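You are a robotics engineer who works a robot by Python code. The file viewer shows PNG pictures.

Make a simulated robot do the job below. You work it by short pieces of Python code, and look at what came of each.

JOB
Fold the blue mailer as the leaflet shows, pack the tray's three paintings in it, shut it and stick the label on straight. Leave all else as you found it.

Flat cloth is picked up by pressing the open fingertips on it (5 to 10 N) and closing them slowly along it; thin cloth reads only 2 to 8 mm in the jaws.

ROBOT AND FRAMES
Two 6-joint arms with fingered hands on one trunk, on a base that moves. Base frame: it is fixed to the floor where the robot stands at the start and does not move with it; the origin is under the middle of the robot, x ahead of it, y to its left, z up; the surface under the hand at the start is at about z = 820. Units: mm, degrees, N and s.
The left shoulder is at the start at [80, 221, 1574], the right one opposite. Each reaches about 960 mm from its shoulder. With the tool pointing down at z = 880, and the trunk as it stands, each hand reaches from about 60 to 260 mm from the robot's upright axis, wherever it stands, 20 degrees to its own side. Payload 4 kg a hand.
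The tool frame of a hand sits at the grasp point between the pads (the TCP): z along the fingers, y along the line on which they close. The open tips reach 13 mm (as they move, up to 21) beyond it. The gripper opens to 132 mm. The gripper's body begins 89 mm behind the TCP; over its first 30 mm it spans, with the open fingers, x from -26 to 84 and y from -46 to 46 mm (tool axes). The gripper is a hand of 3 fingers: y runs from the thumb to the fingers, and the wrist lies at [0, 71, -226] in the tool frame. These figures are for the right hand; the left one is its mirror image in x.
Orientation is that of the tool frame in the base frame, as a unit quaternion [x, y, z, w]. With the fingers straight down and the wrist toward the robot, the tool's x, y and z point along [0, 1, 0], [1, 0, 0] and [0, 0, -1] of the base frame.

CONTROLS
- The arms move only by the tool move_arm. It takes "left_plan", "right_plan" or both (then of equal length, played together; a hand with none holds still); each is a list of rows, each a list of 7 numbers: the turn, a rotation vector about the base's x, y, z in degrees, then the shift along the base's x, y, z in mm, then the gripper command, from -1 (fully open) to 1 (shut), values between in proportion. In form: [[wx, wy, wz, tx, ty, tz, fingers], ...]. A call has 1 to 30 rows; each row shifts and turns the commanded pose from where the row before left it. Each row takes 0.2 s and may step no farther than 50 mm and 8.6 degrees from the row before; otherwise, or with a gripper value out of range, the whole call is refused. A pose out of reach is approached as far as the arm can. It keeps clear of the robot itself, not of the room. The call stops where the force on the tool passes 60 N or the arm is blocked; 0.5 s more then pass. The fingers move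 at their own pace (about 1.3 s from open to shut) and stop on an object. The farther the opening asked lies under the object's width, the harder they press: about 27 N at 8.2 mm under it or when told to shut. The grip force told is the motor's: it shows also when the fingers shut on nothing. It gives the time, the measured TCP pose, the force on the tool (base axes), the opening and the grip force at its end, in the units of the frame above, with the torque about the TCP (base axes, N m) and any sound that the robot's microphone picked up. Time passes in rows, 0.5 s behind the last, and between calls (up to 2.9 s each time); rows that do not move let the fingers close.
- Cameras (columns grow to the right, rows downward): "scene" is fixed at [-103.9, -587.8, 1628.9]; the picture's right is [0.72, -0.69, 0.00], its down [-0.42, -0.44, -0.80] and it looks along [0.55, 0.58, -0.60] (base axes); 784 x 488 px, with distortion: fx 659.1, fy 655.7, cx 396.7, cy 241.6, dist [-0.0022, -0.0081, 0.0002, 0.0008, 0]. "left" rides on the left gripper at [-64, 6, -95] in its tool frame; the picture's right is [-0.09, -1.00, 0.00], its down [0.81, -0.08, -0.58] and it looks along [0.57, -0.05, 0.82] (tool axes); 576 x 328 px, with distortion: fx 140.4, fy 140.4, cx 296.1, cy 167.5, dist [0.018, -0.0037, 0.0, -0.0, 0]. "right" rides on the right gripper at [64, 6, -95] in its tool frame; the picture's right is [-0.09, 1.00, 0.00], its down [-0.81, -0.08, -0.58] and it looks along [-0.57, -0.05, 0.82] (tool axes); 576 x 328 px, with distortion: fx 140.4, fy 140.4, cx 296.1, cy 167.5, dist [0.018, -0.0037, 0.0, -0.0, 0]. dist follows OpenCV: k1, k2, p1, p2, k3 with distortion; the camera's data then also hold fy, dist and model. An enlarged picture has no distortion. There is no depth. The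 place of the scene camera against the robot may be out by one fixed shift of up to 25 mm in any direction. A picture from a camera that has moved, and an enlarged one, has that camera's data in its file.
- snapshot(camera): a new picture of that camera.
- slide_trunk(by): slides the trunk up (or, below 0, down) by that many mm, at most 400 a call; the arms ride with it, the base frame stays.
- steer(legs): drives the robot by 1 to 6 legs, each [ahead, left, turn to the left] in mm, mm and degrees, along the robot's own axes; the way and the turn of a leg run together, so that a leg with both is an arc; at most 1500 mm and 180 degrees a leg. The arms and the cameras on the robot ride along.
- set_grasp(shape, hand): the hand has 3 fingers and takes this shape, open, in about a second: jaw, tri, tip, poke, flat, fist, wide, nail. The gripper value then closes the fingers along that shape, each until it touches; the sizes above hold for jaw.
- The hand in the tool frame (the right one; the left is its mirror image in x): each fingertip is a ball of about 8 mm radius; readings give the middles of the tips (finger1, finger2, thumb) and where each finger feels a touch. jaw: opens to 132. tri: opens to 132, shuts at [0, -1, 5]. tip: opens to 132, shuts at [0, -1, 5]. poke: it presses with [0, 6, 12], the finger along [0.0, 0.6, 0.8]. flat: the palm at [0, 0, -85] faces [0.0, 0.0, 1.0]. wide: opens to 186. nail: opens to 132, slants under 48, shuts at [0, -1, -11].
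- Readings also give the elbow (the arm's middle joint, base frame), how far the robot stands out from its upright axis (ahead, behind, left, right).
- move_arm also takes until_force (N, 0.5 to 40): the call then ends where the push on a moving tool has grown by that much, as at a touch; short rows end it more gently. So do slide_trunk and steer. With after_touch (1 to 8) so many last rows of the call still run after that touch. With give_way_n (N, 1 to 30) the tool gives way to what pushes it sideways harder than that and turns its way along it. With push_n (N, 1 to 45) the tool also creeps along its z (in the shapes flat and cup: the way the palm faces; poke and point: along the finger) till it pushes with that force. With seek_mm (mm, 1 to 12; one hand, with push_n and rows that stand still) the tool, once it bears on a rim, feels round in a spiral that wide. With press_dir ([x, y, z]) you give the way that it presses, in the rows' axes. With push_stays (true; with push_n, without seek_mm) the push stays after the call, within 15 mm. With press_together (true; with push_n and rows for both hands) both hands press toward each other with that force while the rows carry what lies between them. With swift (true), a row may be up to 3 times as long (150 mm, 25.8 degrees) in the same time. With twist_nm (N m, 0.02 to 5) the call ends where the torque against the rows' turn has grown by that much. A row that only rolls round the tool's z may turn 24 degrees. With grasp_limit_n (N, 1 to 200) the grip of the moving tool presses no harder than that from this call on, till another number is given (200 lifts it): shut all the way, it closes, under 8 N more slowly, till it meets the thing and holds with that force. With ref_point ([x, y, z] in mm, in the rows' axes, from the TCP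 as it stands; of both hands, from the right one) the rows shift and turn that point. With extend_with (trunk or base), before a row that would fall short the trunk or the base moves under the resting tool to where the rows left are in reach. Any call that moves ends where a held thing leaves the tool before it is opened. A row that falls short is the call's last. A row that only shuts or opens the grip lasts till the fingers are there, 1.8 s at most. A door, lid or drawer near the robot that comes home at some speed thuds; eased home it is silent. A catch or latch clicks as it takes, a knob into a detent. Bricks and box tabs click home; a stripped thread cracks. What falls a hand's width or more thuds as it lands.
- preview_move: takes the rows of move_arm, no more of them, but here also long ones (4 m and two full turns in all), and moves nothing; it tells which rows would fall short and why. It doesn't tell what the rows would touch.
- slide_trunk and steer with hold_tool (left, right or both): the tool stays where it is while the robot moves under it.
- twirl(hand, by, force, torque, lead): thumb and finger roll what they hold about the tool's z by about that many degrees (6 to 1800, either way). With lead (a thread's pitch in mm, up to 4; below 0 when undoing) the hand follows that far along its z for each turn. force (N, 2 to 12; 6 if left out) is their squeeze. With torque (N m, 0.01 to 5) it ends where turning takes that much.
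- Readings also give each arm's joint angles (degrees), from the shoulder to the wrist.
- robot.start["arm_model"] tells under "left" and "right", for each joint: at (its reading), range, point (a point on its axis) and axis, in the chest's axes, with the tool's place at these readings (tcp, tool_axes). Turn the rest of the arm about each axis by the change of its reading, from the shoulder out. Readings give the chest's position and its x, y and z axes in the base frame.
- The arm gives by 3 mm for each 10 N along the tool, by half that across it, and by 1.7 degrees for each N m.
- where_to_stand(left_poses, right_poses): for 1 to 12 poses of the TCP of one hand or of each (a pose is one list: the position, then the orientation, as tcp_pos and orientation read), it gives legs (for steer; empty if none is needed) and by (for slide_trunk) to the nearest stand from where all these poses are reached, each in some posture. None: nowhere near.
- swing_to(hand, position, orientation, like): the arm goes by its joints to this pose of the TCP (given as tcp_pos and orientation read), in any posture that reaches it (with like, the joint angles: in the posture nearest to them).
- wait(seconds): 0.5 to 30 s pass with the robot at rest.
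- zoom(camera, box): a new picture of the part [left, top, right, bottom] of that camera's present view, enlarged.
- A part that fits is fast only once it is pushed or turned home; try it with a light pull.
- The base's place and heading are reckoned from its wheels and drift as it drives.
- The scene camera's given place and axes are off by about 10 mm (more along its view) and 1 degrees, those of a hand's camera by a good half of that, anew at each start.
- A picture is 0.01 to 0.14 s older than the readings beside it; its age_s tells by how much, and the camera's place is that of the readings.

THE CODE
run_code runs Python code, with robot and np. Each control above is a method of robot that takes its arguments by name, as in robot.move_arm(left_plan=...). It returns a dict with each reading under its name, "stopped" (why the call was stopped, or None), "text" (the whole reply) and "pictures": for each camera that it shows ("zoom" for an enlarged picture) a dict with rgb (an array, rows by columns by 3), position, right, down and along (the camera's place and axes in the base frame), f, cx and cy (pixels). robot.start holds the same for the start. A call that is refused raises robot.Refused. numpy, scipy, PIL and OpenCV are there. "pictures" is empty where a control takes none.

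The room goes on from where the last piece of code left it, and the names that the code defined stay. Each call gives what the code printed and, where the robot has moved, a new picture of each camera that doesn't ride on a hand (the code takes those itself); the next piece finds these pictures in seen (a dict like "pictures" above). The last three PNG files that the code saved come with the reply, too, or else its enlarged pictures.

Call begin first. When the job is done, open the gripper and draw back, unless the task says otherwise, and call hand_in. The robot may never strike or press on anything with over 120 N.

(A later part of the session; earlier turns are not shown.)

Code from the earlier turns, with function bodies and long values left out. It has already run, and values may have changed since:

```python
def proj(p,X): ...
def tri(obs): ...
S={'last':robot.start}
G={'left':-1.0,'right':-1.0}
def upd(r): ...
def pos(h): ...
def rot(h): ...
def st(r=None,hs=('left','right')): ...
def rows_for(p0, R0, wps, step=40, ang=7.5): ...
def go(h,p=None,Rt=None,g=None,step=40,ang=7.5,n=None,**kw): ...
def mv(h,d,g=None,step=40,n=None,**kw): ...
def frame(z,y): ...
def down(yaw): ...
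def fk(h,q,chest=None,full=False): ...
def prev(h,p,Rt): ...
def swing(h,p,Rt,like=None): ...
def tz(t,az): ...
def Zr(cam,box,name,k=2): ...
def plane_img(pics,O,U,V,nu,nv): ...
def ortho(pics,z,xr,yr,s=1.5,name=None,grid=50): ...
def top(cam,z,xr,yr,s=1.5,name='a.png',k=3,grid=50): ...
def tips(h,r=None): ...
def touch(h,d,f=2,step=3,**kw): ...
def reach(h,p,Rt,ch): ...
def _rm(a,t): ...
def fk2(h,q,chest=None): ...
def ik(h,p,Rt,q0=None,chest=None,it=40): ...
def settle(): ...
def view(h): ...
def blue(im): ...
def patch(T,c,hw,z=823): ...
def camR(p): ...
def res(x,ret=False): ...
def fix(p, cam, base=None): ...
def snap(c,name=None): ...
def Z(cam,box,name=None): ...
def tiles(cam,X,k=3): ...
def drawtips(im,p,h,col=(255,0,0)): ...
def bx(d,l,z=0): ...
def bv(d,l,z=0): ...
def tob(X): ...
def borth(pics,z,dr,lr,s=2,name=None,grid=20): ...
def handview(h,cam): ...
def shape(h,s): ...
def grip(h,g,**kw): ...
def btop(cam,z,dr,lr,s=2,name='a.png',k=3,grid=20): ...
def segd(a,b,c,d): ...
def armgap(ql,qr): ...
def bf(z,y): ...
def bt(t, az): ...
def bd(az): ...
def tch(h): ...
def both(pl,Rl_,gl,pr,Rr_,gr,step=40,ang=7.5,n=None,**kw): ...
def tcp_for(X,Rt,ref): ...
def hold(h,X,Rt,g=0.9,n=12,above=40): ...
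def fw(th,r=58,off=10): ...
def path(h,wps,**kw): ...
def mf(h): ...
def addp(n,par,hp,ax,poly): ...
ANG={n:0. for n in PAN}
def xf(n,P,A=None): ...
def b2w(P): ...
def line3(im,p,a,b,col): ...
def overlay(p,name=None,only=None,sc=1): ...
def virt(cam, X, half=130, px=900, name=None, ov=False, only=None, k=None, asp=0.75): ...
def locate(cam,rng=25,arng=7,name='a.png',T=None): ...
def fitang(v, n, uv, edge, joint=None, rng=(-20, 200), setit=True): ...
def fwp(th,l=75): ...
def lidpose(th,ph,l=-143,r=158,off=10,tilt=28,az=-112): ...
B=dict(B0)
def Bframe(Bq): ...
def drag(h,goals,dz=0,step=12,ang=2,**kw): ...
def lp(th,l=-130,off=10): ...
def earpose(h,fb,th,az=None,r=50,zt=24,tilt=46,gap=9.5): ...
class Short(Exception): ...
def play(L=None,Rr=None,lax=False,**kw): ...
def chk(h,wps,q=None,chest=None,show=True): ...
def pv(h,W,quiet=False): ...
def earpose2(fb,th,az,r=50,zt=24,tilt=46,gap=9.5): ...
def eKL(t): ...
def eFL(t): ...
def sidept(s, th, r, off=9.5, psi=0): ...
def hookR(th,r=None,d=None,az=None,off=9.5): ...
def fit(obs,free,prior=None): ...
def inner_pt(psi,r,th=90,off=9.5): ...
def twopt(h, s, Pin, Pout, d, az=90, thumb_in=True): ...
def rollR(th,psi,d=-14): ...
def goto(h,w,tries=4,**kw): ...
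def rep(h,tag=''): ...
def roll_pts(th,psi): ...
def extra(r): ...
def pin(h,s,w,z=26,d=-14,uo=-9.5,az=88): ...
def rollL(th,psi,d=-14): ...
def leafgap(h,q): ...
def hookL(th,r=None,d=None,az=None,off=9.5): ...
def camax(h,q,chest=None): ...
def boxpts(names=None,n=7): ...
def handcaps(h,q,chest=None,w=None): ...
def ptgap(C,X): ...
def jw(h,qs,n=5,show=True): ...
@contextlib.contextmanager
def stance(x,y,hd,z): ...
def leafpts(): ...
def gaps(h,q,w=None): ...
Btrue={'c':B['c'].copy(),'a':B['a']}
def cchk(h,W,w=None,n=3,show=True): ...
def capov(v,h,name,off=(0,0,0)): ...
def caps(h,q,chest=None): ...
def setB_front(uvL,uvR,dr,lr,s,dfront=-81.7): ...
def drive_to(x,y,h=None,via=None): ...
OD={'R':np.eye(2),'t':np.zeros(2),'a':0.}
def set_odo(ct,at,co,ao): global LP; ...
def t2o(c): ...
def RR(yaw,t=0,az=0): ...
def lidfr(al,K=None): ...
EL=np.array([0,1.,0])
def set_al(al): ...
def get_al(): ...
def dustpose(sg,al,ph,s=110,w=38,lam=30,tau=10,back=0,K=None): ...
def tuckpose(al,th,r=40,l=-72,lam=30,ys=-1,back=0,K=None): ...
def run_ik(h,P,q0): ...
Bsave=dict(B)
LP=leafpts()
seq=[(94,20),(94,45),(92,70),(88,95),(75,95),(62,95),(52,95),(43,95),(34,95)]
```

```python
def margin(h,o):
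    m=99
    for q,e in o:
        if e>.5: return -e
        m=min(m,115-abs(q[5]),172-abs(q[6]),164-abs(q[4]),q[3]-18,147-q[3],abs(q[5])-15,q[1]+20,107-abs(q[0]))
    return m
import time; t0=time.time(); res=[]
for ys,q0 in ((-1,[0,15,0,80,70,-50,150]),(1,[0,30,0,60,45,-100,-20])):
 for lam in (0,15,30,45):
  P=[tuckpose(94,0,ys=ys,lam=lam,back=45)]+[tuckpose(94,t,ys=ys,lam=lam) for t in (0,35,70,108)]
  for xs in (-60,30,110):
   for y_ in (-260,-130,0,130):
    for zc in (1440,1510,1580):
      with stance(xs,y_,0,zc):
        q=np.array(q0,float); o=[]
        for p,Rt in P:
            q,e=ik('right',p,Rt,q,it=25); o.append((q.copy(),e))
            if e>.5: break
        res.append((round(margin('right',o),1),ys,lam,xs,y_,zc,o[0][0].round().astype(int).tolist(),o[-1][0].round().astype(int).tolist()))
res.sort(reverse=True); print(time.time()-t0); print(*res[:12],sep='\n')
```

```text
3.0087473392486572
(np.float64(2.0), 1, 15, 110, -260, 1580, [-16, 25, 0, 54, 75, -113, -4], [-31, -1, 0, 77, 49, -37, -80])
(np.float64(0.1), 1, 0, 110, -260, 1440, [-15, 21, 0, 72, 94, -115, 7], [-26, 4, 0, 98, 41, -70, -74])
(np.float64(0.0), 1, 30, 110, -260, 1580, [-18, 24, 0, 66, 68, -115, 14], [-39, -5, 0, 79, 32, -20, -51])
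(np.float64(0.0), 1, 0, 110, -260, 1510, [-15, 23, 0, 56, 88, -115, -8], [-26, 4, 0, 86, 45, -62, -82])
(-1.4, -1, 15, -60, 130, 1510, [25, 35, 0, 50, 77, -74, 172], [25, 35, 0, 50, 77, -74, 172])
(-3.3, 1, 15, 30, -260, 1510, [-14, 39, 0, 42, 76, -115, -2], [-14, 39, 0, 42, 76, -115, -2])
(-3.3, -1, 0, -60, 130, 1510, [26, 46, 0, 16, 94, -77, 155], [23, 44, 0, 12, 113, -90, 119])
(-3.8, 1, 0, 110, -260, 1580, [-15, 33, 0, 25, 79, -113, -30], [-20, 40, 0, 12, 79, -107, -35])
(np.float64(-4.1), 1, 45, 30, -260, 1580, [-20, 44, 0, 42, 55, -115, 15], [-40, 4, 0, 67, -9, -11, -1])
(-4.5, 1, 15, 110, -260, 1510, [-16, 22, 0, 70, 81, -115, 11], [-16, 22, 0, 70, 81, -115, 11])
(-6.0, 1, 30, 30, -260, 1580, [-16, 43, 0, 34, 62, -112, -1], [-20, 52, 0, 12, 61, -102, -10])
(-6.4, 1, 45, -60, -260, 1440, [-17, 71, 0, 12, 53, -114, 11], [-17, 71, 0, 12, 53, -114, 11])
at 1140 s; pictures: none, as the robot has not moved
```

```python
def tucktop(al,th,lead=0,r=44,l=-40,back=0,K=None,off=0):
    H,u,n=lidfr(al,K); f=np.radians(th); rd=u*np.cos(f)+n*np.sin(f); o=-n*np.cos(f)+u*np.sin(f); P=H+u*151.5+rd*r+EL*l+o*off
    f2=np.radians(th+lead); rd2=u*np.cos(f2)+n*np.sin(f2); o2=-n*np.cos(f2)+u*np.sin(f2)
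    return bx(*(P+(5+back)*rd2)),bf(-rd2,o2)
def holdpose(d=-40,tilt=15,up=0): 
    Rt=bf(bt(tilt,-90),bd(90)); return tcp_for(bx(d,104.5,50),Rt,(0,0,5+up)),Rt
seqT=[(0,28),(20,25),(40,20),(60,12),(80,3),(98,-6)]
for xs,zc in ((-30,1580),(-30,1520),(-70,1580),(20,1580)):
    with stance(xs,-4,0,zc):
        P=[tucktop(94,0,35,back=40)]+[tucktop(94,t,ld) for t,ld in seqT]+[tucktop(94,62,8,back=60)]
        o=run_ik('right',P,[-20,25,0,70,0,-100,0]); oh=run_ik('left',[holdpose(up=60),holdpose()],[-5,10,0,80,40,-80,100])
        print(xs,zc,'hold',[(q.round().astype(int).tolist(),round(e,1)) for q,e in oh])
        for q,e in o: print('  ',q.round().astype(int).tolist(),round(e,1),armgap(oh[1][0],q))
```

```text
-30 1580 hold [([4, 9, 0, 73, 55, -89, 81], 0.0), ([2, 13, 0, 58, 56, -80, 73], 0.0)]
   [-21, 24, 0, 89, 4, -115, 22] 42.1 (165, 'wrist', 'cam')
   [-19, 31, 0, 74, 6, -115, 21] 27.8 (161, 'wrist', 'cam')
   [-22, 18, 0, 91, 0, -107, 22] 0.0 (138, 'wrist', 'cam')
   [-25, 7, 0, 98, -7, -91, 25] 0.0 (118, 'palm', 'cam')
   [-28, 0, 0, 98, -13, -74, 29] 0.0 (93, 'palm', 'cam')
   [-31, -4, 0, 94, -22, -58, 38] 0.0 (70, 'palm', 'cam')
   [-32, -5, 0, 87, -35, -45, 49] 0.0 (54, 'palm', 'cam')
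   [-32, -6, 0, 110, -14, -82, 32] 0.0 (123, 'palm', 'cam')
-30 1520 hold [([4, 8, 0, 85, 55, -95, 90], 0.0), ([2, 9, 0, 73, 55, -87, 83], 0.0)]
   [-20, 28, 0, 96, 4, -115, 23] 101.8 (178, 'wrist', 'cam')
   [-19, 33, 0, 81, 7, -115, 22] 86.1 (172, 'wrist', 'cam')
   [-22, 20, 0, 97, 0, -115, 22] 9.4 (138, 'wrist', 'cam')
   [-25, 9, 0, 105, -7, -100, 23] 0.0 (118, 'palm', 'cam')
   [-28, 1, 0, 107, -13, -84, 27] 0.0 (93, 'palm', 'cam')
   [-31, -4, 0, 104, -21, -67, 33] 0.0 (70, 'palm', 'cam')
   [-32, -6, 0, 98, -30, -53, 42] 0.0 (54, 'palm', 'cam')
   [-32, -4, 0, 118, -14, -92, 29] 0.0 (123, 'palm', 'cam')
-70 1580 hold [([3, 16, 0, 63, 55, -87, 79], 0.0), ([2, 21, 0, 45, 57, -78, 70], 0.0)]
   [-19, 30, 0, 79, 3, -115, 21] 19.7 (163, 'wrist', 'cam')
   [-18, 38, 0, 62, 5, -115, 19] 0.0 (158, 'wrist', 'cam')
   [-20, 23, 0, 82, 0, -105, 20] 0.0 (138, 'wrist', 'cam')
   [-23, 13, 0, 91, -6, -89, 23] 0.0 (118, 'palm', 'cam')
   [-26, 6, 0, 92, -12, -73, 27] 0.0 (93, 'palm', 'cam')
   [-28, 2, 0, 88, -21, -56, 34] 0.0 (70, 'palm', 'cam')
   [-29, 1, 0, 81, -32, -42, 46] 0.0 (54, 'palm', 'cam')
   [-29, -1, 0, 104, -12, -81, 29] 0.0 (123, 'palm', 'cam')
20 1580 hold [([4, 1, 0, 83, 55, -90, 82], 0.0), ([2, 4, 0, 69, 56, -82, 75], 0.0)]
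   [-23, 18, 0, 100, 4, -115, 25] 64.7 (168, 'wrist', 'cam')
   [-20, 23, 0, 86, 7, -115, 24] 56.3 (165, 'wrist', 'cam')
   [-24, 11, 0, 100, 0, -110, 24] 0.0 (138, 'wrist', 'cam')
   [-29, 1, 0, 106, -8, -92, 28] 0.0 (118, 'palm', 'cam')
   [-32, -6, 0, 105, -15, -75, 33] 0.0 (93, 'palm', 'cam')
   [-36, -10, 0, 100, -25, -59, 43] 0.0 (70, 'palm', 'cam')
   [-37, -11, 0, 93, -38, -47, 55] 0.0 (54, 'palm', 'cam')
   [-38, -12, 0, 116, -16, -83, 37] 0.0 (123, 'palm', 'cam')
at 1140 s; pictures: none, as the robot has not moved
```

```python
def tucktop(al,th,lead=0,r=44,l=-40,back=0,K=None,off=0,ys=-1):
    H,u,n=lidfr(al,K); f=np.radians(th); rd=u*np.cos(f)+n*np.sin(f); o=-n*np.cos(f)+u*np.sin(f); P=H+u*151.5+rd*r+EL*l+o*off
    f2=np.radians(th+lead); rd2=u*np.cos(f2)+n*np.sin(f2); o2=-n*np.cos(f2)+u*np.sin(f2)
    return bx(*(P+(5+back)*rd2)),bf(-rd2,o2*ys)
seqT=[(0,15),(20,18),(40,16),(60,10),(80,2),(98,-6)]
for xs,y_,zc in ((-30,-4,1480),(-30,-4,1420),(-30,-80,1480),(30,-80,1480),(-30,-130,1450)):
    with stance(xs,y_,0,zc):
        P=[tucktop(94,0,15,back=45)]+[tucktop(94,t,ld) for t,ld in seqT]+[tucktop(94,62,8,back=60)]
        o=run_ik('right',P,[-20,15,0,90,-30,-60,-150]); oh=run_ik('left',[holdpose(up=60),holdpose()],[-5,10,0,80,40,-80,100])
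        print(xs,y_,zc,'hold',[(q.round().astype(int).tolist(),round(e,1)) for q,e in oh])
        for q,e in o: print('  ',q.round().astype(int).tolist(),round(e,1),armgap(oh[1][0],q))
```

```text
-30 -4 1480 hold [([4, 8, 0, 92, 56, -99, 95], 0.0), ([2, 8, 0, 82, 55, -91, 89], 0.0)]
   [-22, 25, 0, 105, -17, -81, -163] 0.0 (219, 'elbow', 'elbow')
   [-22, 22, 0, 100, -18, -74, -161] 0.0 (206, 'palm', 'palm')
   [-27, 7, 0, 110, -34, -51, -149] 0.0 (174, 'palm', 'palm')
   [-30, -3, 0, 109, -67, -33, -118] 0.0 (146, 'palm', 'palm')
   [-33, -7, 0, 102, -111, -34, -75] 0.0 (124, 'palm', 'palm')
   [-33, -6, 0, 91, -138, -46, -49] 0.0 (106, 'palm', 'palm')
   [-33, -3, 0, 78, -151, -61, -37] 0.0 (94, 'palm', 'palm')
   [-38, -14, 0, 112, -105, -38, -84] 0.0 (148, 'palm', 'palm')
-30 -4 1420 hold [([4, 9, 0, 100, 57, -104, 104], 0.0), ([2, 7, 0, 92, 56, -97, 97], 0.0)]
   [-22, 30, 0, 108, -17, -89, -165] 0.0 (220, 'elbow', 'elbow')
   [-22, 27, 0, 104, -17, -83, -163] 0.0 (206, 'palm', 'palm')
   [-27, 11, 0, 116, -30, -59, -155] 0.0 (174, 'palm', 'palm')
   [-30, 0, 0, 117, -55, -38, -133] 0.0 (146, 'palm', 'palm')
   [-33, -6, 0, 111, -96, -31, -93] 0.0 (123, 'palm', 'palm')
   [-33, -8, 0, 102, -130, -39, -60] 0.0 (106, 'palm', 'palm')
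   [-33, -6, 0, 91, -147, -52, -43] 0.0 (94, 'palm', 'palm')
   [-38, -12, 0, 121, -92, -37, -100] 0.0 (148, 'palm', 'palm')
-30 -80 1480 hold [([14, 9, 0, 89, 56, -106, 89], 0.0), ([12, 9, 0, 80, 54, -99, 83], 0.0)]
   [-30, 29, 0, 97, -23, -81, -156] 0.0 (204, 'elbow', 'elbow')
   [-30, 27, 0, 93, -24, -74, -153] 0.0 (206, 'palm', 'palm')
   [-36, 13, 0, 103, -44, -54, -140] 0.0 (174, 'palm', 'palm')
   [-40, 4, 0, 102, -75, -42, -112] 0.0 (146, 'palm', 'palm')
   [-42, 0, 0, 94, -108, -43, -80] 0.0 (123, 'palm', 'palm')
   [-43, 1, 0, 83, -131, -54, -58] 0.0 (106, 'palm', 'palm')
   [-42, 4, 0, 69, -145, -67, -45] 0.0 (94, 'palm', 'palm')
   [-48, -6, 0, 105, -103, -48, -88] 0.0 (109, 'elbow', 'wrist')
30 -80 1480 hold [([16, 0, 0, 100, 56, -109, 90], 0.0), ([14, 0, 0, 91, 54, -102, 83], 0.0)]
   [-34, 22, 0, 108, -26, -86, -155] 0.0 (206, 'elbow', 'elbow')
   [-33, 20, 0, 104, -26, -79, -152] 0.0 (206, 'palm', 'palm')
   [-41, 6, 0, 112, -47, -59, -138] 0.0 (174, 'palm', 'palm')
   [-46, -3, 0, 109, -77, -48, -111] 0.0 (146, 'palm', 'palm')
   [-49, -6, 0, 101, -106, -49, -83] 0.0 (124, 'palm', 'palm')
   [-50, -6, 0, 90, -128, -59, -63] 0.0 (106, 'palm', 'palm')
   [-49, -2, 0, 77, -141, -70, -51] 0.0 (94, 'palm', 'palm')
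   [-57, -11, 0, 110, -103, -56, -90] 0.0 (102, 'elbow', 'wrist')
-30 -130 1450 hold [([20, 12, 0, 91, 57, -114, 90], 0.0), ([18, 11, 0, 83, 54, -107, 83], 0.0)]
   [-35, 35, 0, 93, -27, -83, -153] 0.0 (193, 'elbow', 'elbow')
   [-34, 33, 0, 89, -27, -77, -150] 0.0 (197, 'elbow', 'elbow')
   [-40, 19, 0, 100, -47, -59, -138] 0.0 (174, 'palm', 'palm')
   [-45, 10, 0, 99, -74, -47, -115] 0.0 (138, 'cuff2', 'wrist')
   [-47, 6, 0, 93, -103, -47, -87] 0.0 (114, 'elbow', 'wrist')
   [-48, 6, 0, 83, -126, -55, -66] 0.0 (101, 'elbow', 'wrist')
   [-47, 8, 0, 70, -141, -67, -52] 0.0 (94, 'palm', 'palm')
   [-53, 1, 0, 103, -100, -52, -95] 0.0 (80, 'elbow', 'wrist')
at 1140 s; pictures: none, as the robot has not moved
```

```python
B.update(Bsave); set_odo(Btrue['c'],Btrue['a'],B['c'].copy(),B['a'])
mv('left',[-40,-10,90],step=30)
print(S['last']['left_joint angles'],S['last']['right_joint angles'])
WL=jw('left',[[15,5,0,125,-20,-90,-120],[10,5,0,125,0,-95,-10],[10,5,0,125,30,-100,95]],n=4)
WR=jw('right',[[20,5,0,122,20,-95,60],[10,5,0,122,0,-90,-50],[5,5,0,122,-15,-85,-150]],n=4)
```

```text
[33.9, -2.8, 0.0, 114.7, -33.9, -89.6, -132.7] [38.0, -6.4, 0.0, 127.4, 49.5, -107.7, 127.7]
[ 405.  -86. 1097.] [-0.  -0.1 -1. ] (411, 'elbow') (102, 'th')
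[ 371. -134. 1127.] [-0.1 -0.2 -1. ] (413, 'elbow') (143, 'th')
[ 330. -175. 1159.] [-0.1 -0.3 -0.9] (418, 'elbow') (201, 'th')
[ 283. -208. 1194.] [-0.2 -0.4 -0.9] (426, 'elbow') (265, 'th')
[ 247. -246. 1216.] [-0.3 -0.6 -0.7] (428, 'elbow') (294, 'th')
[ 230. -276. 1243.] [-0.3 -0.8 -0.5] (429, 'elbow') (322, 'th')
[ 229. -295. 1265.] [-0.2 -0.9 -0.3] (431, 'elbow') (336, 'elbow')
[ 238. -302. 1274.] [ 0.  -1.  -0.3] (432, 'elbow') (337, 'elbow')
[ 248. -296. 1267.] [ 0.2 -0.9 -0.3] (432, 'elbow') (337, 'elbow')
[ 251. -280. 1247.] [ 0.3 -0.8 -0.5] (432, 'elbow') (337, 'elbow')
[ 240. -254. 1220.] [ 0.3 -0.7 -0.7] (432, 'elbow') (334, 'f')
[ 213. -219. 1195.] [ 0.2 -0.5 -0.9] (432, 'elbow') (332, 'f')
[-417.  -73. 1134.] [-0.1 -0.1 -1. ] (812, 'elbow') (702, 'elbow')
[-444. -123. 1149.] [-0.3 -0.3 -0.9] (822, 'elbow') (706, 'elbow')
[-460. -175. 1177.] [-0.4 -0.5 -0.8] (830, 'elbow') (709, 'elbow')
[-462. -226. 1214.] [-0.5 -0.6 -0.6] (837, 'elbow') (709, 'elbow')
[-440. -260. 1241.] [-0.4 -0.8 -0.4] (834, 'elbow') (707, 'elbow')
[-401. -283. 1259.] [-0.2 -0.9 -0.3] (831, 'elbow') (704, 'elbow')
[-354. -291. 1261.] [ 0.1 -1.  -0.2] (828, 'elbow') (701, 'elbow')
[-311. -282. 1246.] [ 0.3 -0.9 -0.4] (825, 'elbow') (698, 'elbow')
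[-291. -263. 1225.] [ 0.4 -0.7 -0.5] (824, 'elbow') (696, 'elbow')
[-289. -237. 1199.] [ 0.5 -0.5 -0.7] (822, 'elbow') (695, 'elbow')
[-304. -210. 1178.] [ 0.3 -0.3 -0.9] (821, 'elbow') (694, 'elbow')
[-335. -187. 1167.] [ 0.1 -0.1 -1. ] (819, 'elbow') (692, 'elbow')
at 1142 s; pictures: scene
```

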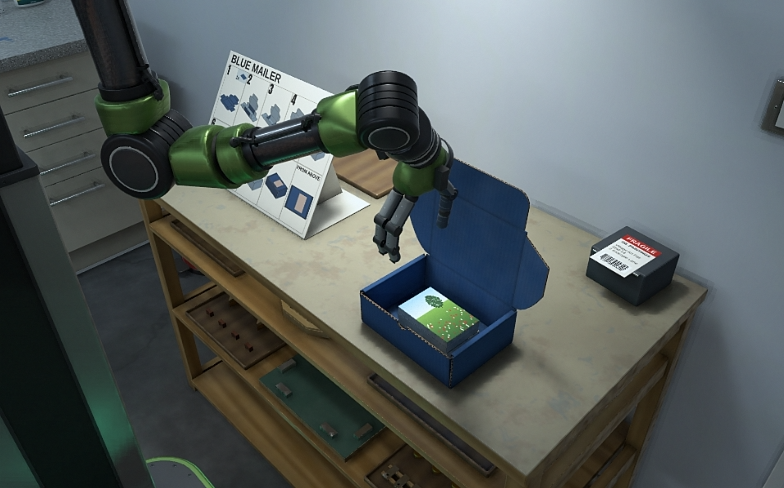

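```python
WL=jw('left',[[15,5,0,125,-20,-90,-120],[10,5,0,127,0,-95,-10],[8,5,0,130,30,-100,95]],n=4,show=False)
WR=jw('right',[[20,5,0,122,20,-95,60],[10,5,0,125,0,-90,-50],[8,6,0,131,-15,-88,-150]],n=4,show=False)
for i in (0,4,8):
    path('left',WL[i:i+4],step=45,ang=8)
for i in (0,4,8):
    path('right',WR[i:i+4],step=45,ang=8)
st()
X=S['last']['robot x, y, heading']
if min(pos('left')[2],pos('right')[2])>1190:
    r=upd(robot.steer(legs=[[0,0,float(B['a']-X[2])]])); print(r['stopped']); settle()
    t=bx(-545,0); drive_to(t[0],t[1]); st()
```

```text
left [ 196.5 -221.3 1231.3] y [0.97, 0.2, 0.16] z [0.24, -0.53, -0.82] F [0.4, -0.9, -0.5] w 91.3 g 0.0 J [7.9, 5.1, 0.0, 130.8, 30.0, -100.7, 95.4]
right [-360.7 -180.3 1229.4] y [0.67, 0.73, -0.16] z [0.06, -0.26, -0.96] F [-1.4, -0.1, 0.1] w 131.8 g 0.2 J [8.6, 5.8, 0.0, 131.7, -14.5, -88.5, -150.5]
t 1165.2 stopped None []
None
None [-50.9, 3.5, -3.2]
left [ 514.3  229.6 1231.3] y [-0.17, 0.97, 0.16] z [0.53, 0.23, -0.82] F [-0.6, 1.1, -0.9] w 91.3 g 0.0 J [7.9, 5.1, 0.0, 130.8, 30.0, -100.7, 95.4]
right [ 459.3 -325.8 1230.6] y [-0.71, 0.68, -0.16] z [0.27, 0.06, -0.96] F [-0.1, -0.1, 1.0] w 131.8 g 0.0 J [8.6, 5.8, 0.0, 131.7, -14.5, -88.5, -150.5]
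t 1173.2 stopped None []
at 1173 s; pictures: scene
```

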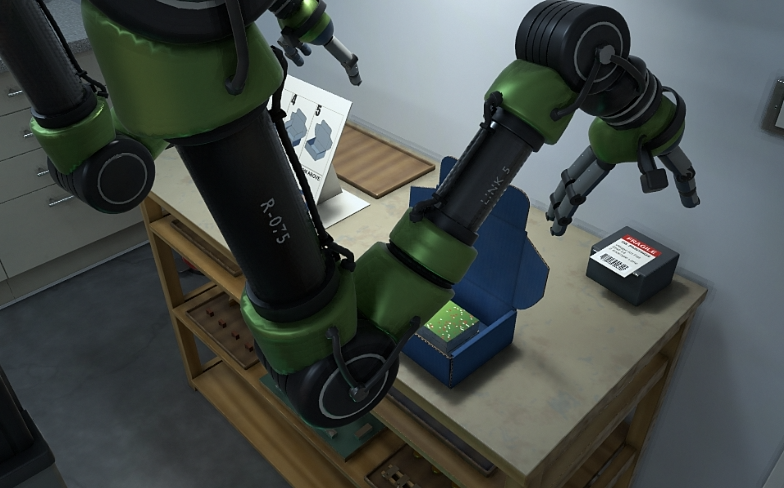

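```python
upd(robot.slide_trunk(by=-95)); settle()
ph,Rh=holdpose(up=110)
W=[(ph+bv(-20,20,20),Rh,0.3,None),(ph,Rh,0.3,None)]
_=cchk('left',W,w=50,n=2)
if pv('left',W): path('left',W,step=35,ang=7)
Tb=btop('left',74,(-120,120),(-140,140),s=3.5,name='a.png',k=3,grid=20)
print(S['last']['chest position'])
```

```text
[ 479.  179. 1069.] [   9.    5.    0.  120.   45. -106.  101.] 0.0 ((189, 'f'), (116, 'th'), 420)
[ 445.  129. 1001.] [   8.    6.    0.  104.   59. -108.  103.] 0.0 ((191, 'wrist'), (99, 'cam'), 419)
[455. 118. 991.] [   7.    7.    0.  102.   58. -106.  102.] 0.0 ((183, 'wrist'), (83, 'cam'), 410)
[464. 108. 981.] [   5.    8.    0.   99.   57. -104.  101.] 0.0 ((176, 'wrist'), (67, 'cam'), 400)
every row is in reach
[-44.9, 3.4, 1484.4]
at 1178 s; pictures: scene, a.png
```

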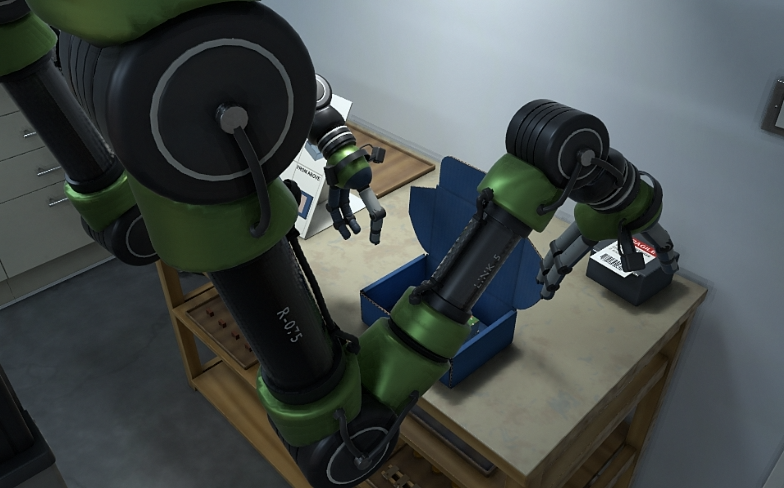

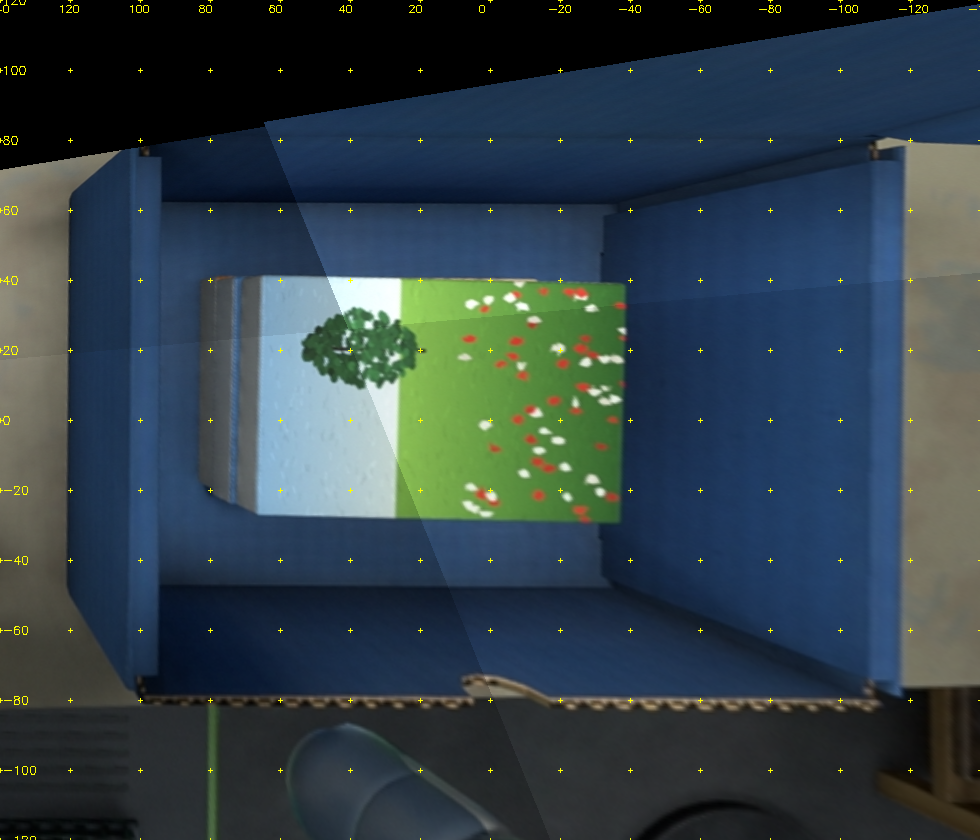

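```python
setB_front((138,700),(881,707),(-120,120),(-140,140),3.5)
set_odo(Btrue['c'],Btrue['a'],B['c'].copy(),B['a'])
if '_fix0' not in globals(): _fix0=fix
def fix(p,cam,base=None):
    if p.get('fixed'): return p
    q=_fix0(p,cam,base)
    if cam=='scene':
        M=np.eye(3); M[:2,:2]=OD['R']; q['position']=M@q['position']+np.r_[OD['t'],0]
        for k in('right','down','along'): q[k]=M@q[k]
    return q
go('left',*holdpose(up=50),g=0.45,step=25)
ph,Rh=holdpose()
r=go('left',ph,Rh,until_force=3,step=6); print(r['stopped']); rep('left')
grip('left',1.0,grasp_limit_n=20); rep('left')
p0,R0=tucktop(94,0,15,back=55)
W=[(p0+bv(-40,-70,25),R0,0.3,None),(p0,R0,0.3,None)]
_=cchk('right',W,w=50,n=2)
if pv('right',W): path('right',W,step=35,ang=7)
v=virt('scene',bx(60,0,230),half=170,px=1000,name='a.png',ov=True,only=['Lid','T','DL','DR'])
v2=virt('right',bx(95,-20,260),half=110,px=900,name='b.png',ov=True,only=['Lid','T','DL','DR'])
```

```text
{'c': array([497.3, -35. ]), 'a': -3.5813327808245248} len 212.3
None
 None F [-0.2 -0.1 -0.3] touch None tips [[130.7, 42.4], [131.3, 43.0], [80.4, 55.9]] w 35.4 g 0.0
 None F [ 0.1 -0.6 -0.5] touch [[-25.1, 108.5, 47.2], [-49.4, 108.1, 47.6], [-37.0, 99.4, 53.9]] tips [[113.8, 46.8], [113.6, 47.6], [91.9, 55.2]] w 7.8 g 20.2
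[ 497. -237. 1152.] [  -4.   12.    0.  127.  -14.  -89. -160.] 0.0 ((582, 'f'), (134, 'th'), 412)
[ 534. -147. 1171.] [ -15.   20.    0.  120.  -12.  -89. -170.] 0.0 ((502, 'f'), (65, 'th'), 370)
[ 556. -114. 1159.] [ -18.   22.    0.  114.  -15.  -86. -167.] 0.0 ((462, 'f'), (42, 'th'), 348)
[ 578.  -80. 1146.] [ -22.   24.    0.  107.  -17.  -82. -163.] 0.0 ((422, 'f'), (37, 'th'), 325)
every row is in reach
at 1189 s; pictures: scene, a.png, b.png
```

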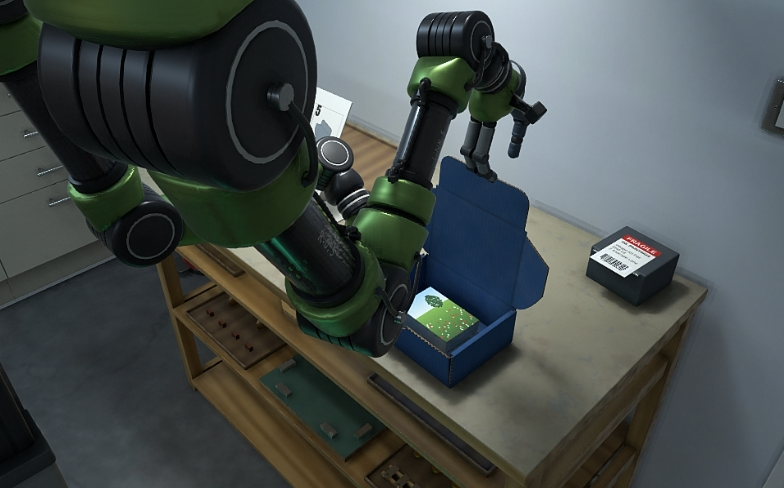

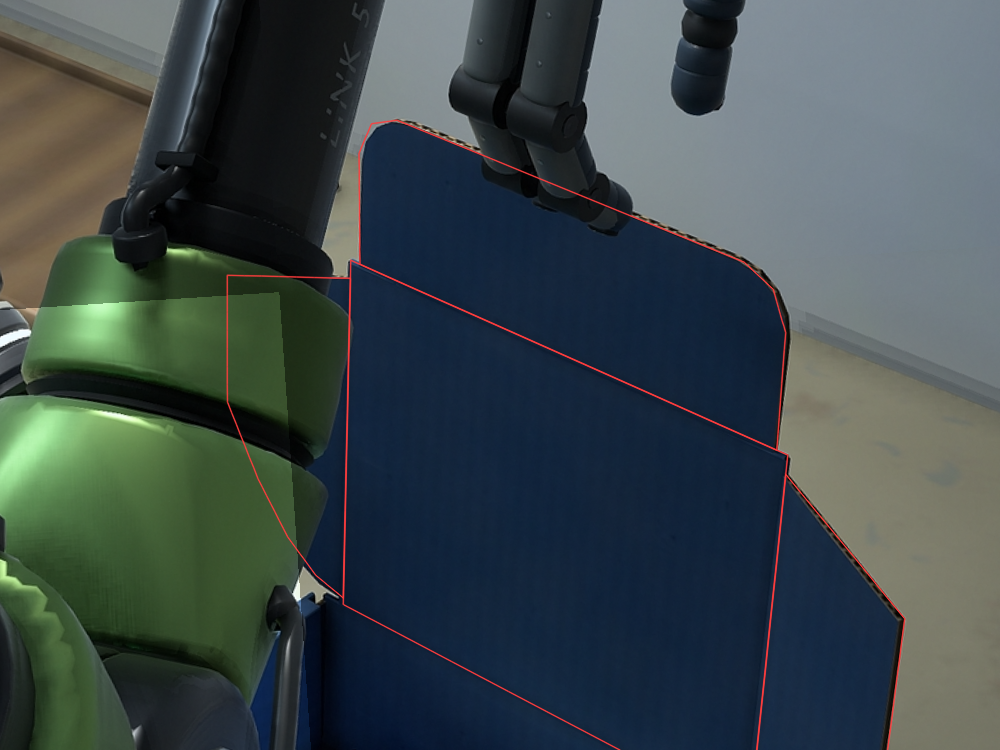

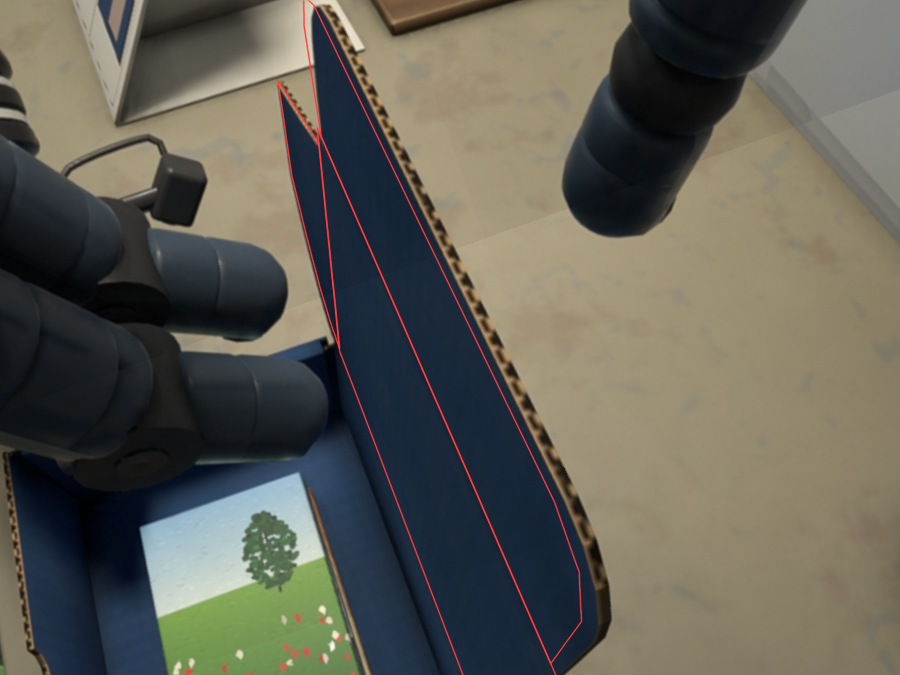

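```python
p0,R0=tucktop(94.3,0,15)
r=go('right',p0,R0,g=0.3,step=8,until_force=2); print(r['stopped'])
grip('right',1.0,grasp_limit_n=18); print(mf('right'),tch('right'),S['last']['right_grip_width'],S['last']['right_grasp_force'])
def lead(th): return float(np.interp(th,[0,20,40,60,80,98],[15,18,16,10,2,-6]))
def tuck_to(t0,t1,al=94.3,st_=5,**kw):
    n=max(1,int(np.ceil(abs(t1-t0)/st_))); W=[(*tucktop(al,t,lead(t)),G['right'],None) for t in np.linspace(t0,t1,n+1)[1:]]
    r=path('right',W,step=8,ang=4,**kw); print(t1,r['stopped'],'FR',mf('right'),'FL',mf('left'),tch('right'),S['last']['right_grip_width'],S['last']['right_wrist_torque'])
tuck_to(0,20); tuck_to(20,40)
ANG['T']=40
v=virt('scene',bx(60,0,220),half=170,px=1000,name='a.png',ov=True,only=['Lid','T','DL','DR'])
v2=virt('right',bx(75,-40,235),half=110,px=900,name='b.png',ov=True,only=['Lid','T','DL','DR'])
```

```text
None
[-1.   1.   0.1] [[95.2, -53.7, 264.8], [95.1, -30.1, 264.6], [98.7, -42.0, 269.3]] 0.8 18.2
20 None FR [-0.9  0.1 -0. ] FL [ 0.7 -0.4  0.1] [[79.1, -49.5, 263.7], [78.2, -25.5, 261.6], [81.1, -38.8, 271.3]] 1.1 [0.0, 0.2, 0.07]
40 None FR [-1.6  1.9  3.7] FL [ 0.7 -1.7 -0. ] [[71.2, -48.8, 254.9], [70.7, -25.9, 253.9], [69.6, -40.5, 267.0]] 1.7 [0.01, 0.24, 0.08]
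at 1201 s; pictures: scene, a.png, b.png
```

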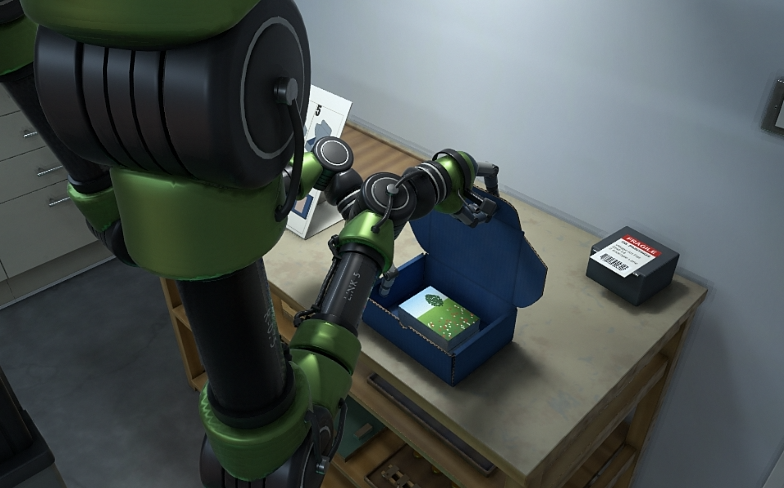

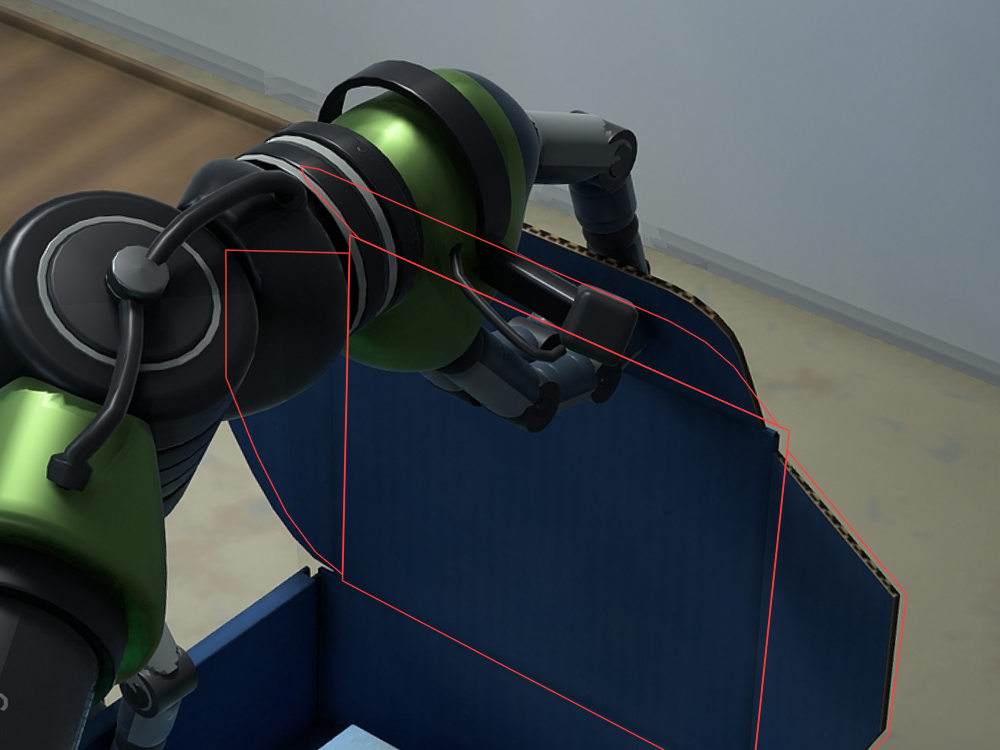

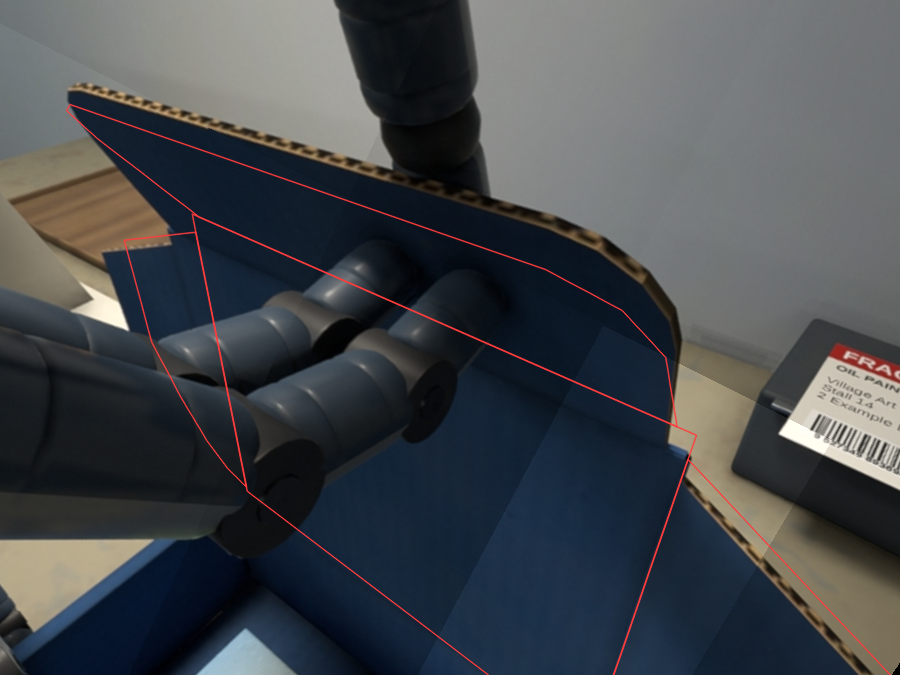

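```python
fit([(v2,'Lid',(299.5,-97.5),(685,455)),(v2,'Lid',(299.5,97.5),(168,231)),(v,'Lid',(299.5,-97.5),(778,432))],['Lid'])
fitang(v2,'T',(300,148),[(364.5,-75),(364.5,75)]); print(get_al())
print(tips('right')-np.r_[B['c'],820],S['last']['right_fingertips'])
tuck_to(40,60)
v2=virt('right',bx(70,-40,225),half=120,px=900,name='b.png',only=['Lid','T','DL','DR'])
v=virt('scene',bx(60,0,200),half=170,px=1000,name='a.png')
```

```text
{'Lid': 2.9} res [0.6 4.2 3.3]
T [(0.1, 26.0)]
90.61251949515484
[[ 60.1 -56.1 255.7]
 [ 62.  -31.8 255.4]
 [ 71.4 -44.5 269.4]] [[12.2, 7.2, 3.4], [-12.2, 7.2, 3.8], [-0.1, -10.1, 3.2]]
60 None FR [-1.7 -2.1  6.2] FL [1.  0.2 0. ] [[55.3, -50.8, 248.0], [55.1, -28.1, 248.0], [54.1, -40.0, 254.0]] 2.0 [-0.01, 0.04, 0.02]
at 1203 s; pictures: scene, b.png, a.png
```

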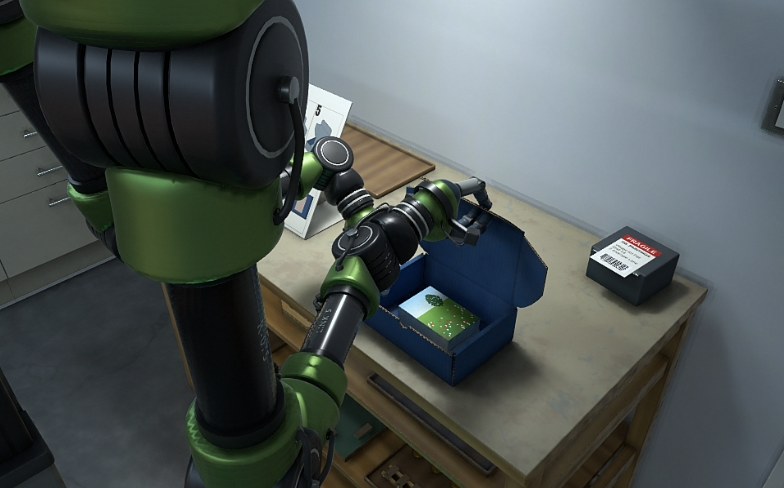

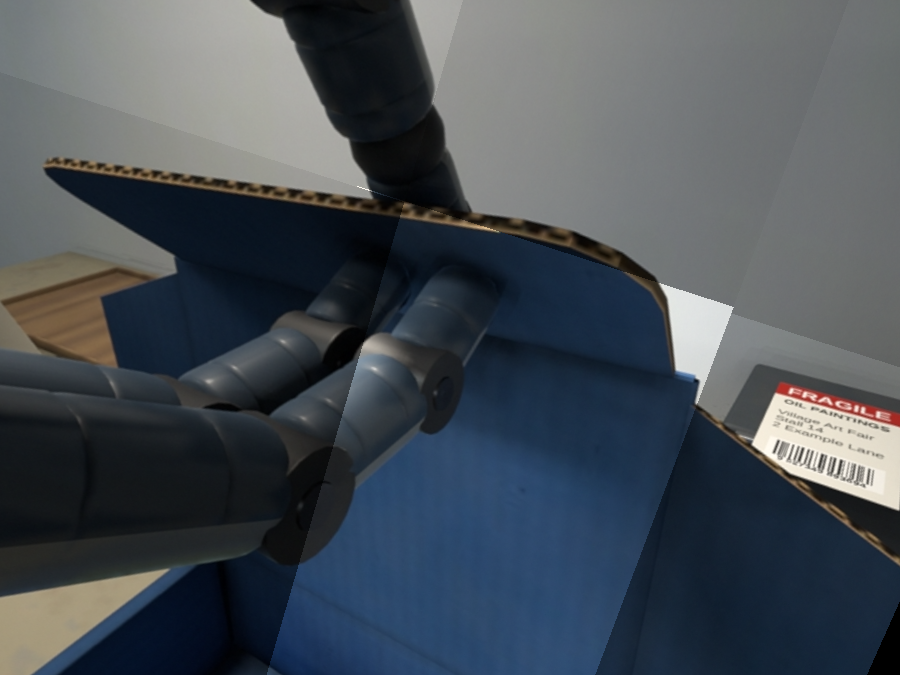

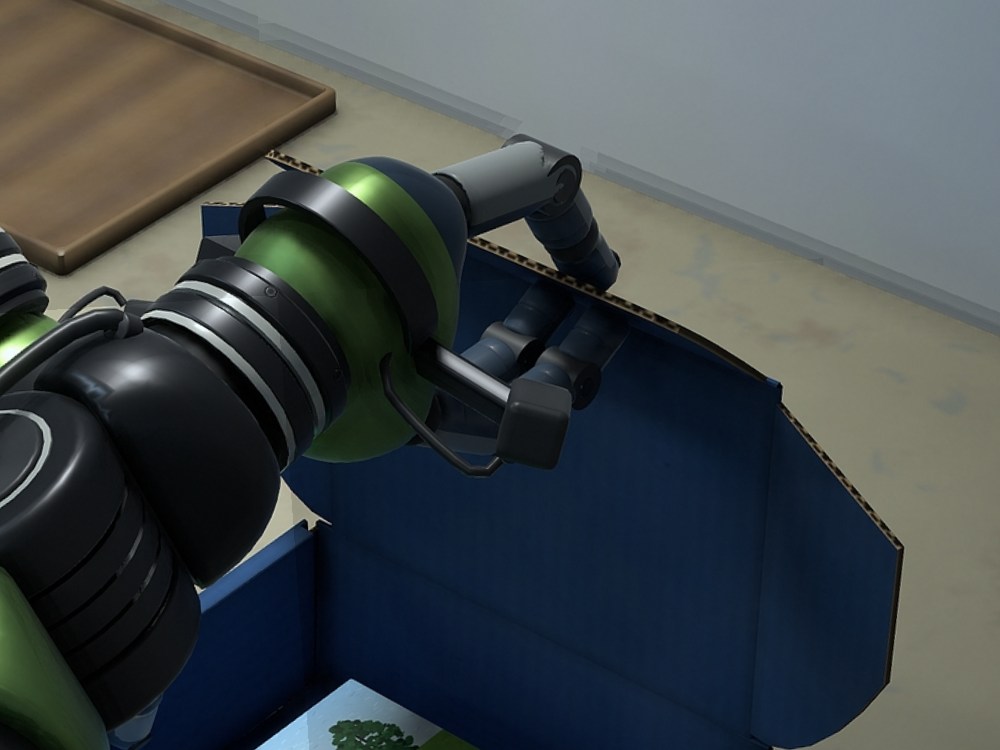

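```python
tuck_to(60,80); tuck_to(80,96)
v2=virt('right',bx(70,-40,210),half=130,px=900,name='b.png')
v=virt('scene',bx(60,0,190),half=170,px=1000,name='a.png')
```

```text
80 None FR [-1.5  1.   4.2] FL [ 0.3 -0.8  0.2] [[51.5, -51.0, 234.9], [51.1, -28.3, 233.6], [49.2, -40.5, 237.9]] 1.3 [-0.01, 0.0, 0.01]
96 None FR [-0.9  2.1  3.8] FL [ 0.9 -1.3 -0.2] [[48.3, -51.4, 218.5], [48.1, -27.5, 219.4], [45.9, -39.2, 222.3]] 1.3 [0.0, -0.03, 0.0]
at 1206 s; pictures: scene, b.png, a.png
```

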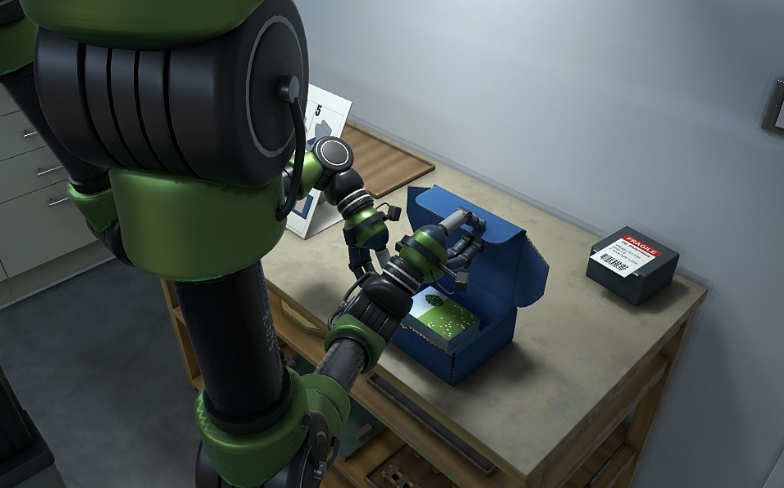

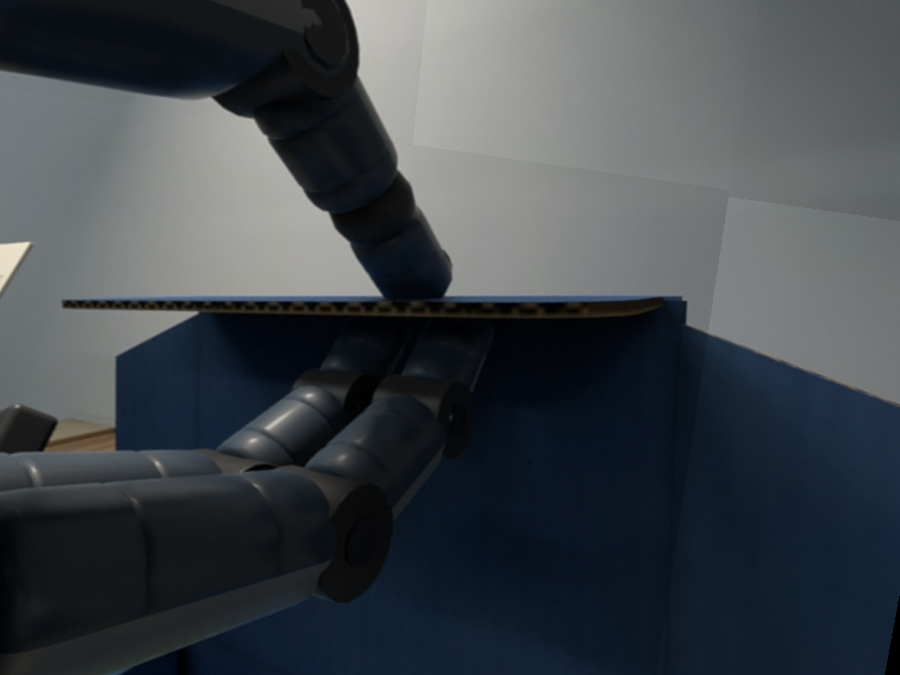

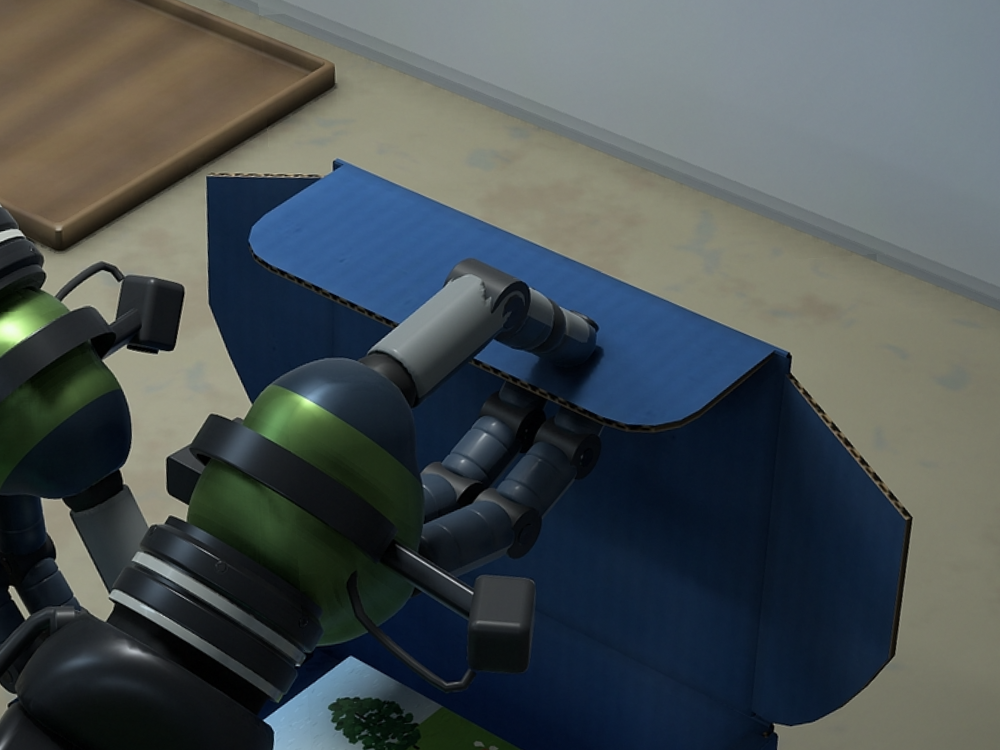

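```python
ANG['T']=96
fit([(v,'Lid',(299.5,-97.5),(788,354)),(v,'Lid',(299.5,97.5),(337,161)),(v2,'Lid',(299.5,-97.5),(684,301))],['Lid']); fitang(v,'T',(330,297),[(364.5,-75),(364.5,75)])
tuck_to(96,66)
grip('right',0.45)
go('right',*tucktop(94.3,66,8,back=70),step=15)
ANG['T']=60
v=virt('scene',bx(60,0,190),half=170,px=1000,name='a.png')
v2=virt('right',bx(70,-20,220),half=150,px=900,name='b.png')
```

```text
{'Lid': 0.7} res [2.2 1.7 3.8]
T [(0.4, 94.5)]
66 None FR [-0.5  2.   0. ] FL [ 0.4 -1.4  0. ] [[53.4, -53.5, 242.2], [53.3, -31.2, 241.7], [51.3, -42.8, 247.1]] 1.3 [0.05, 0.11, 0.01]
at 1213 s; pictures: scene, a.png, b.png
```

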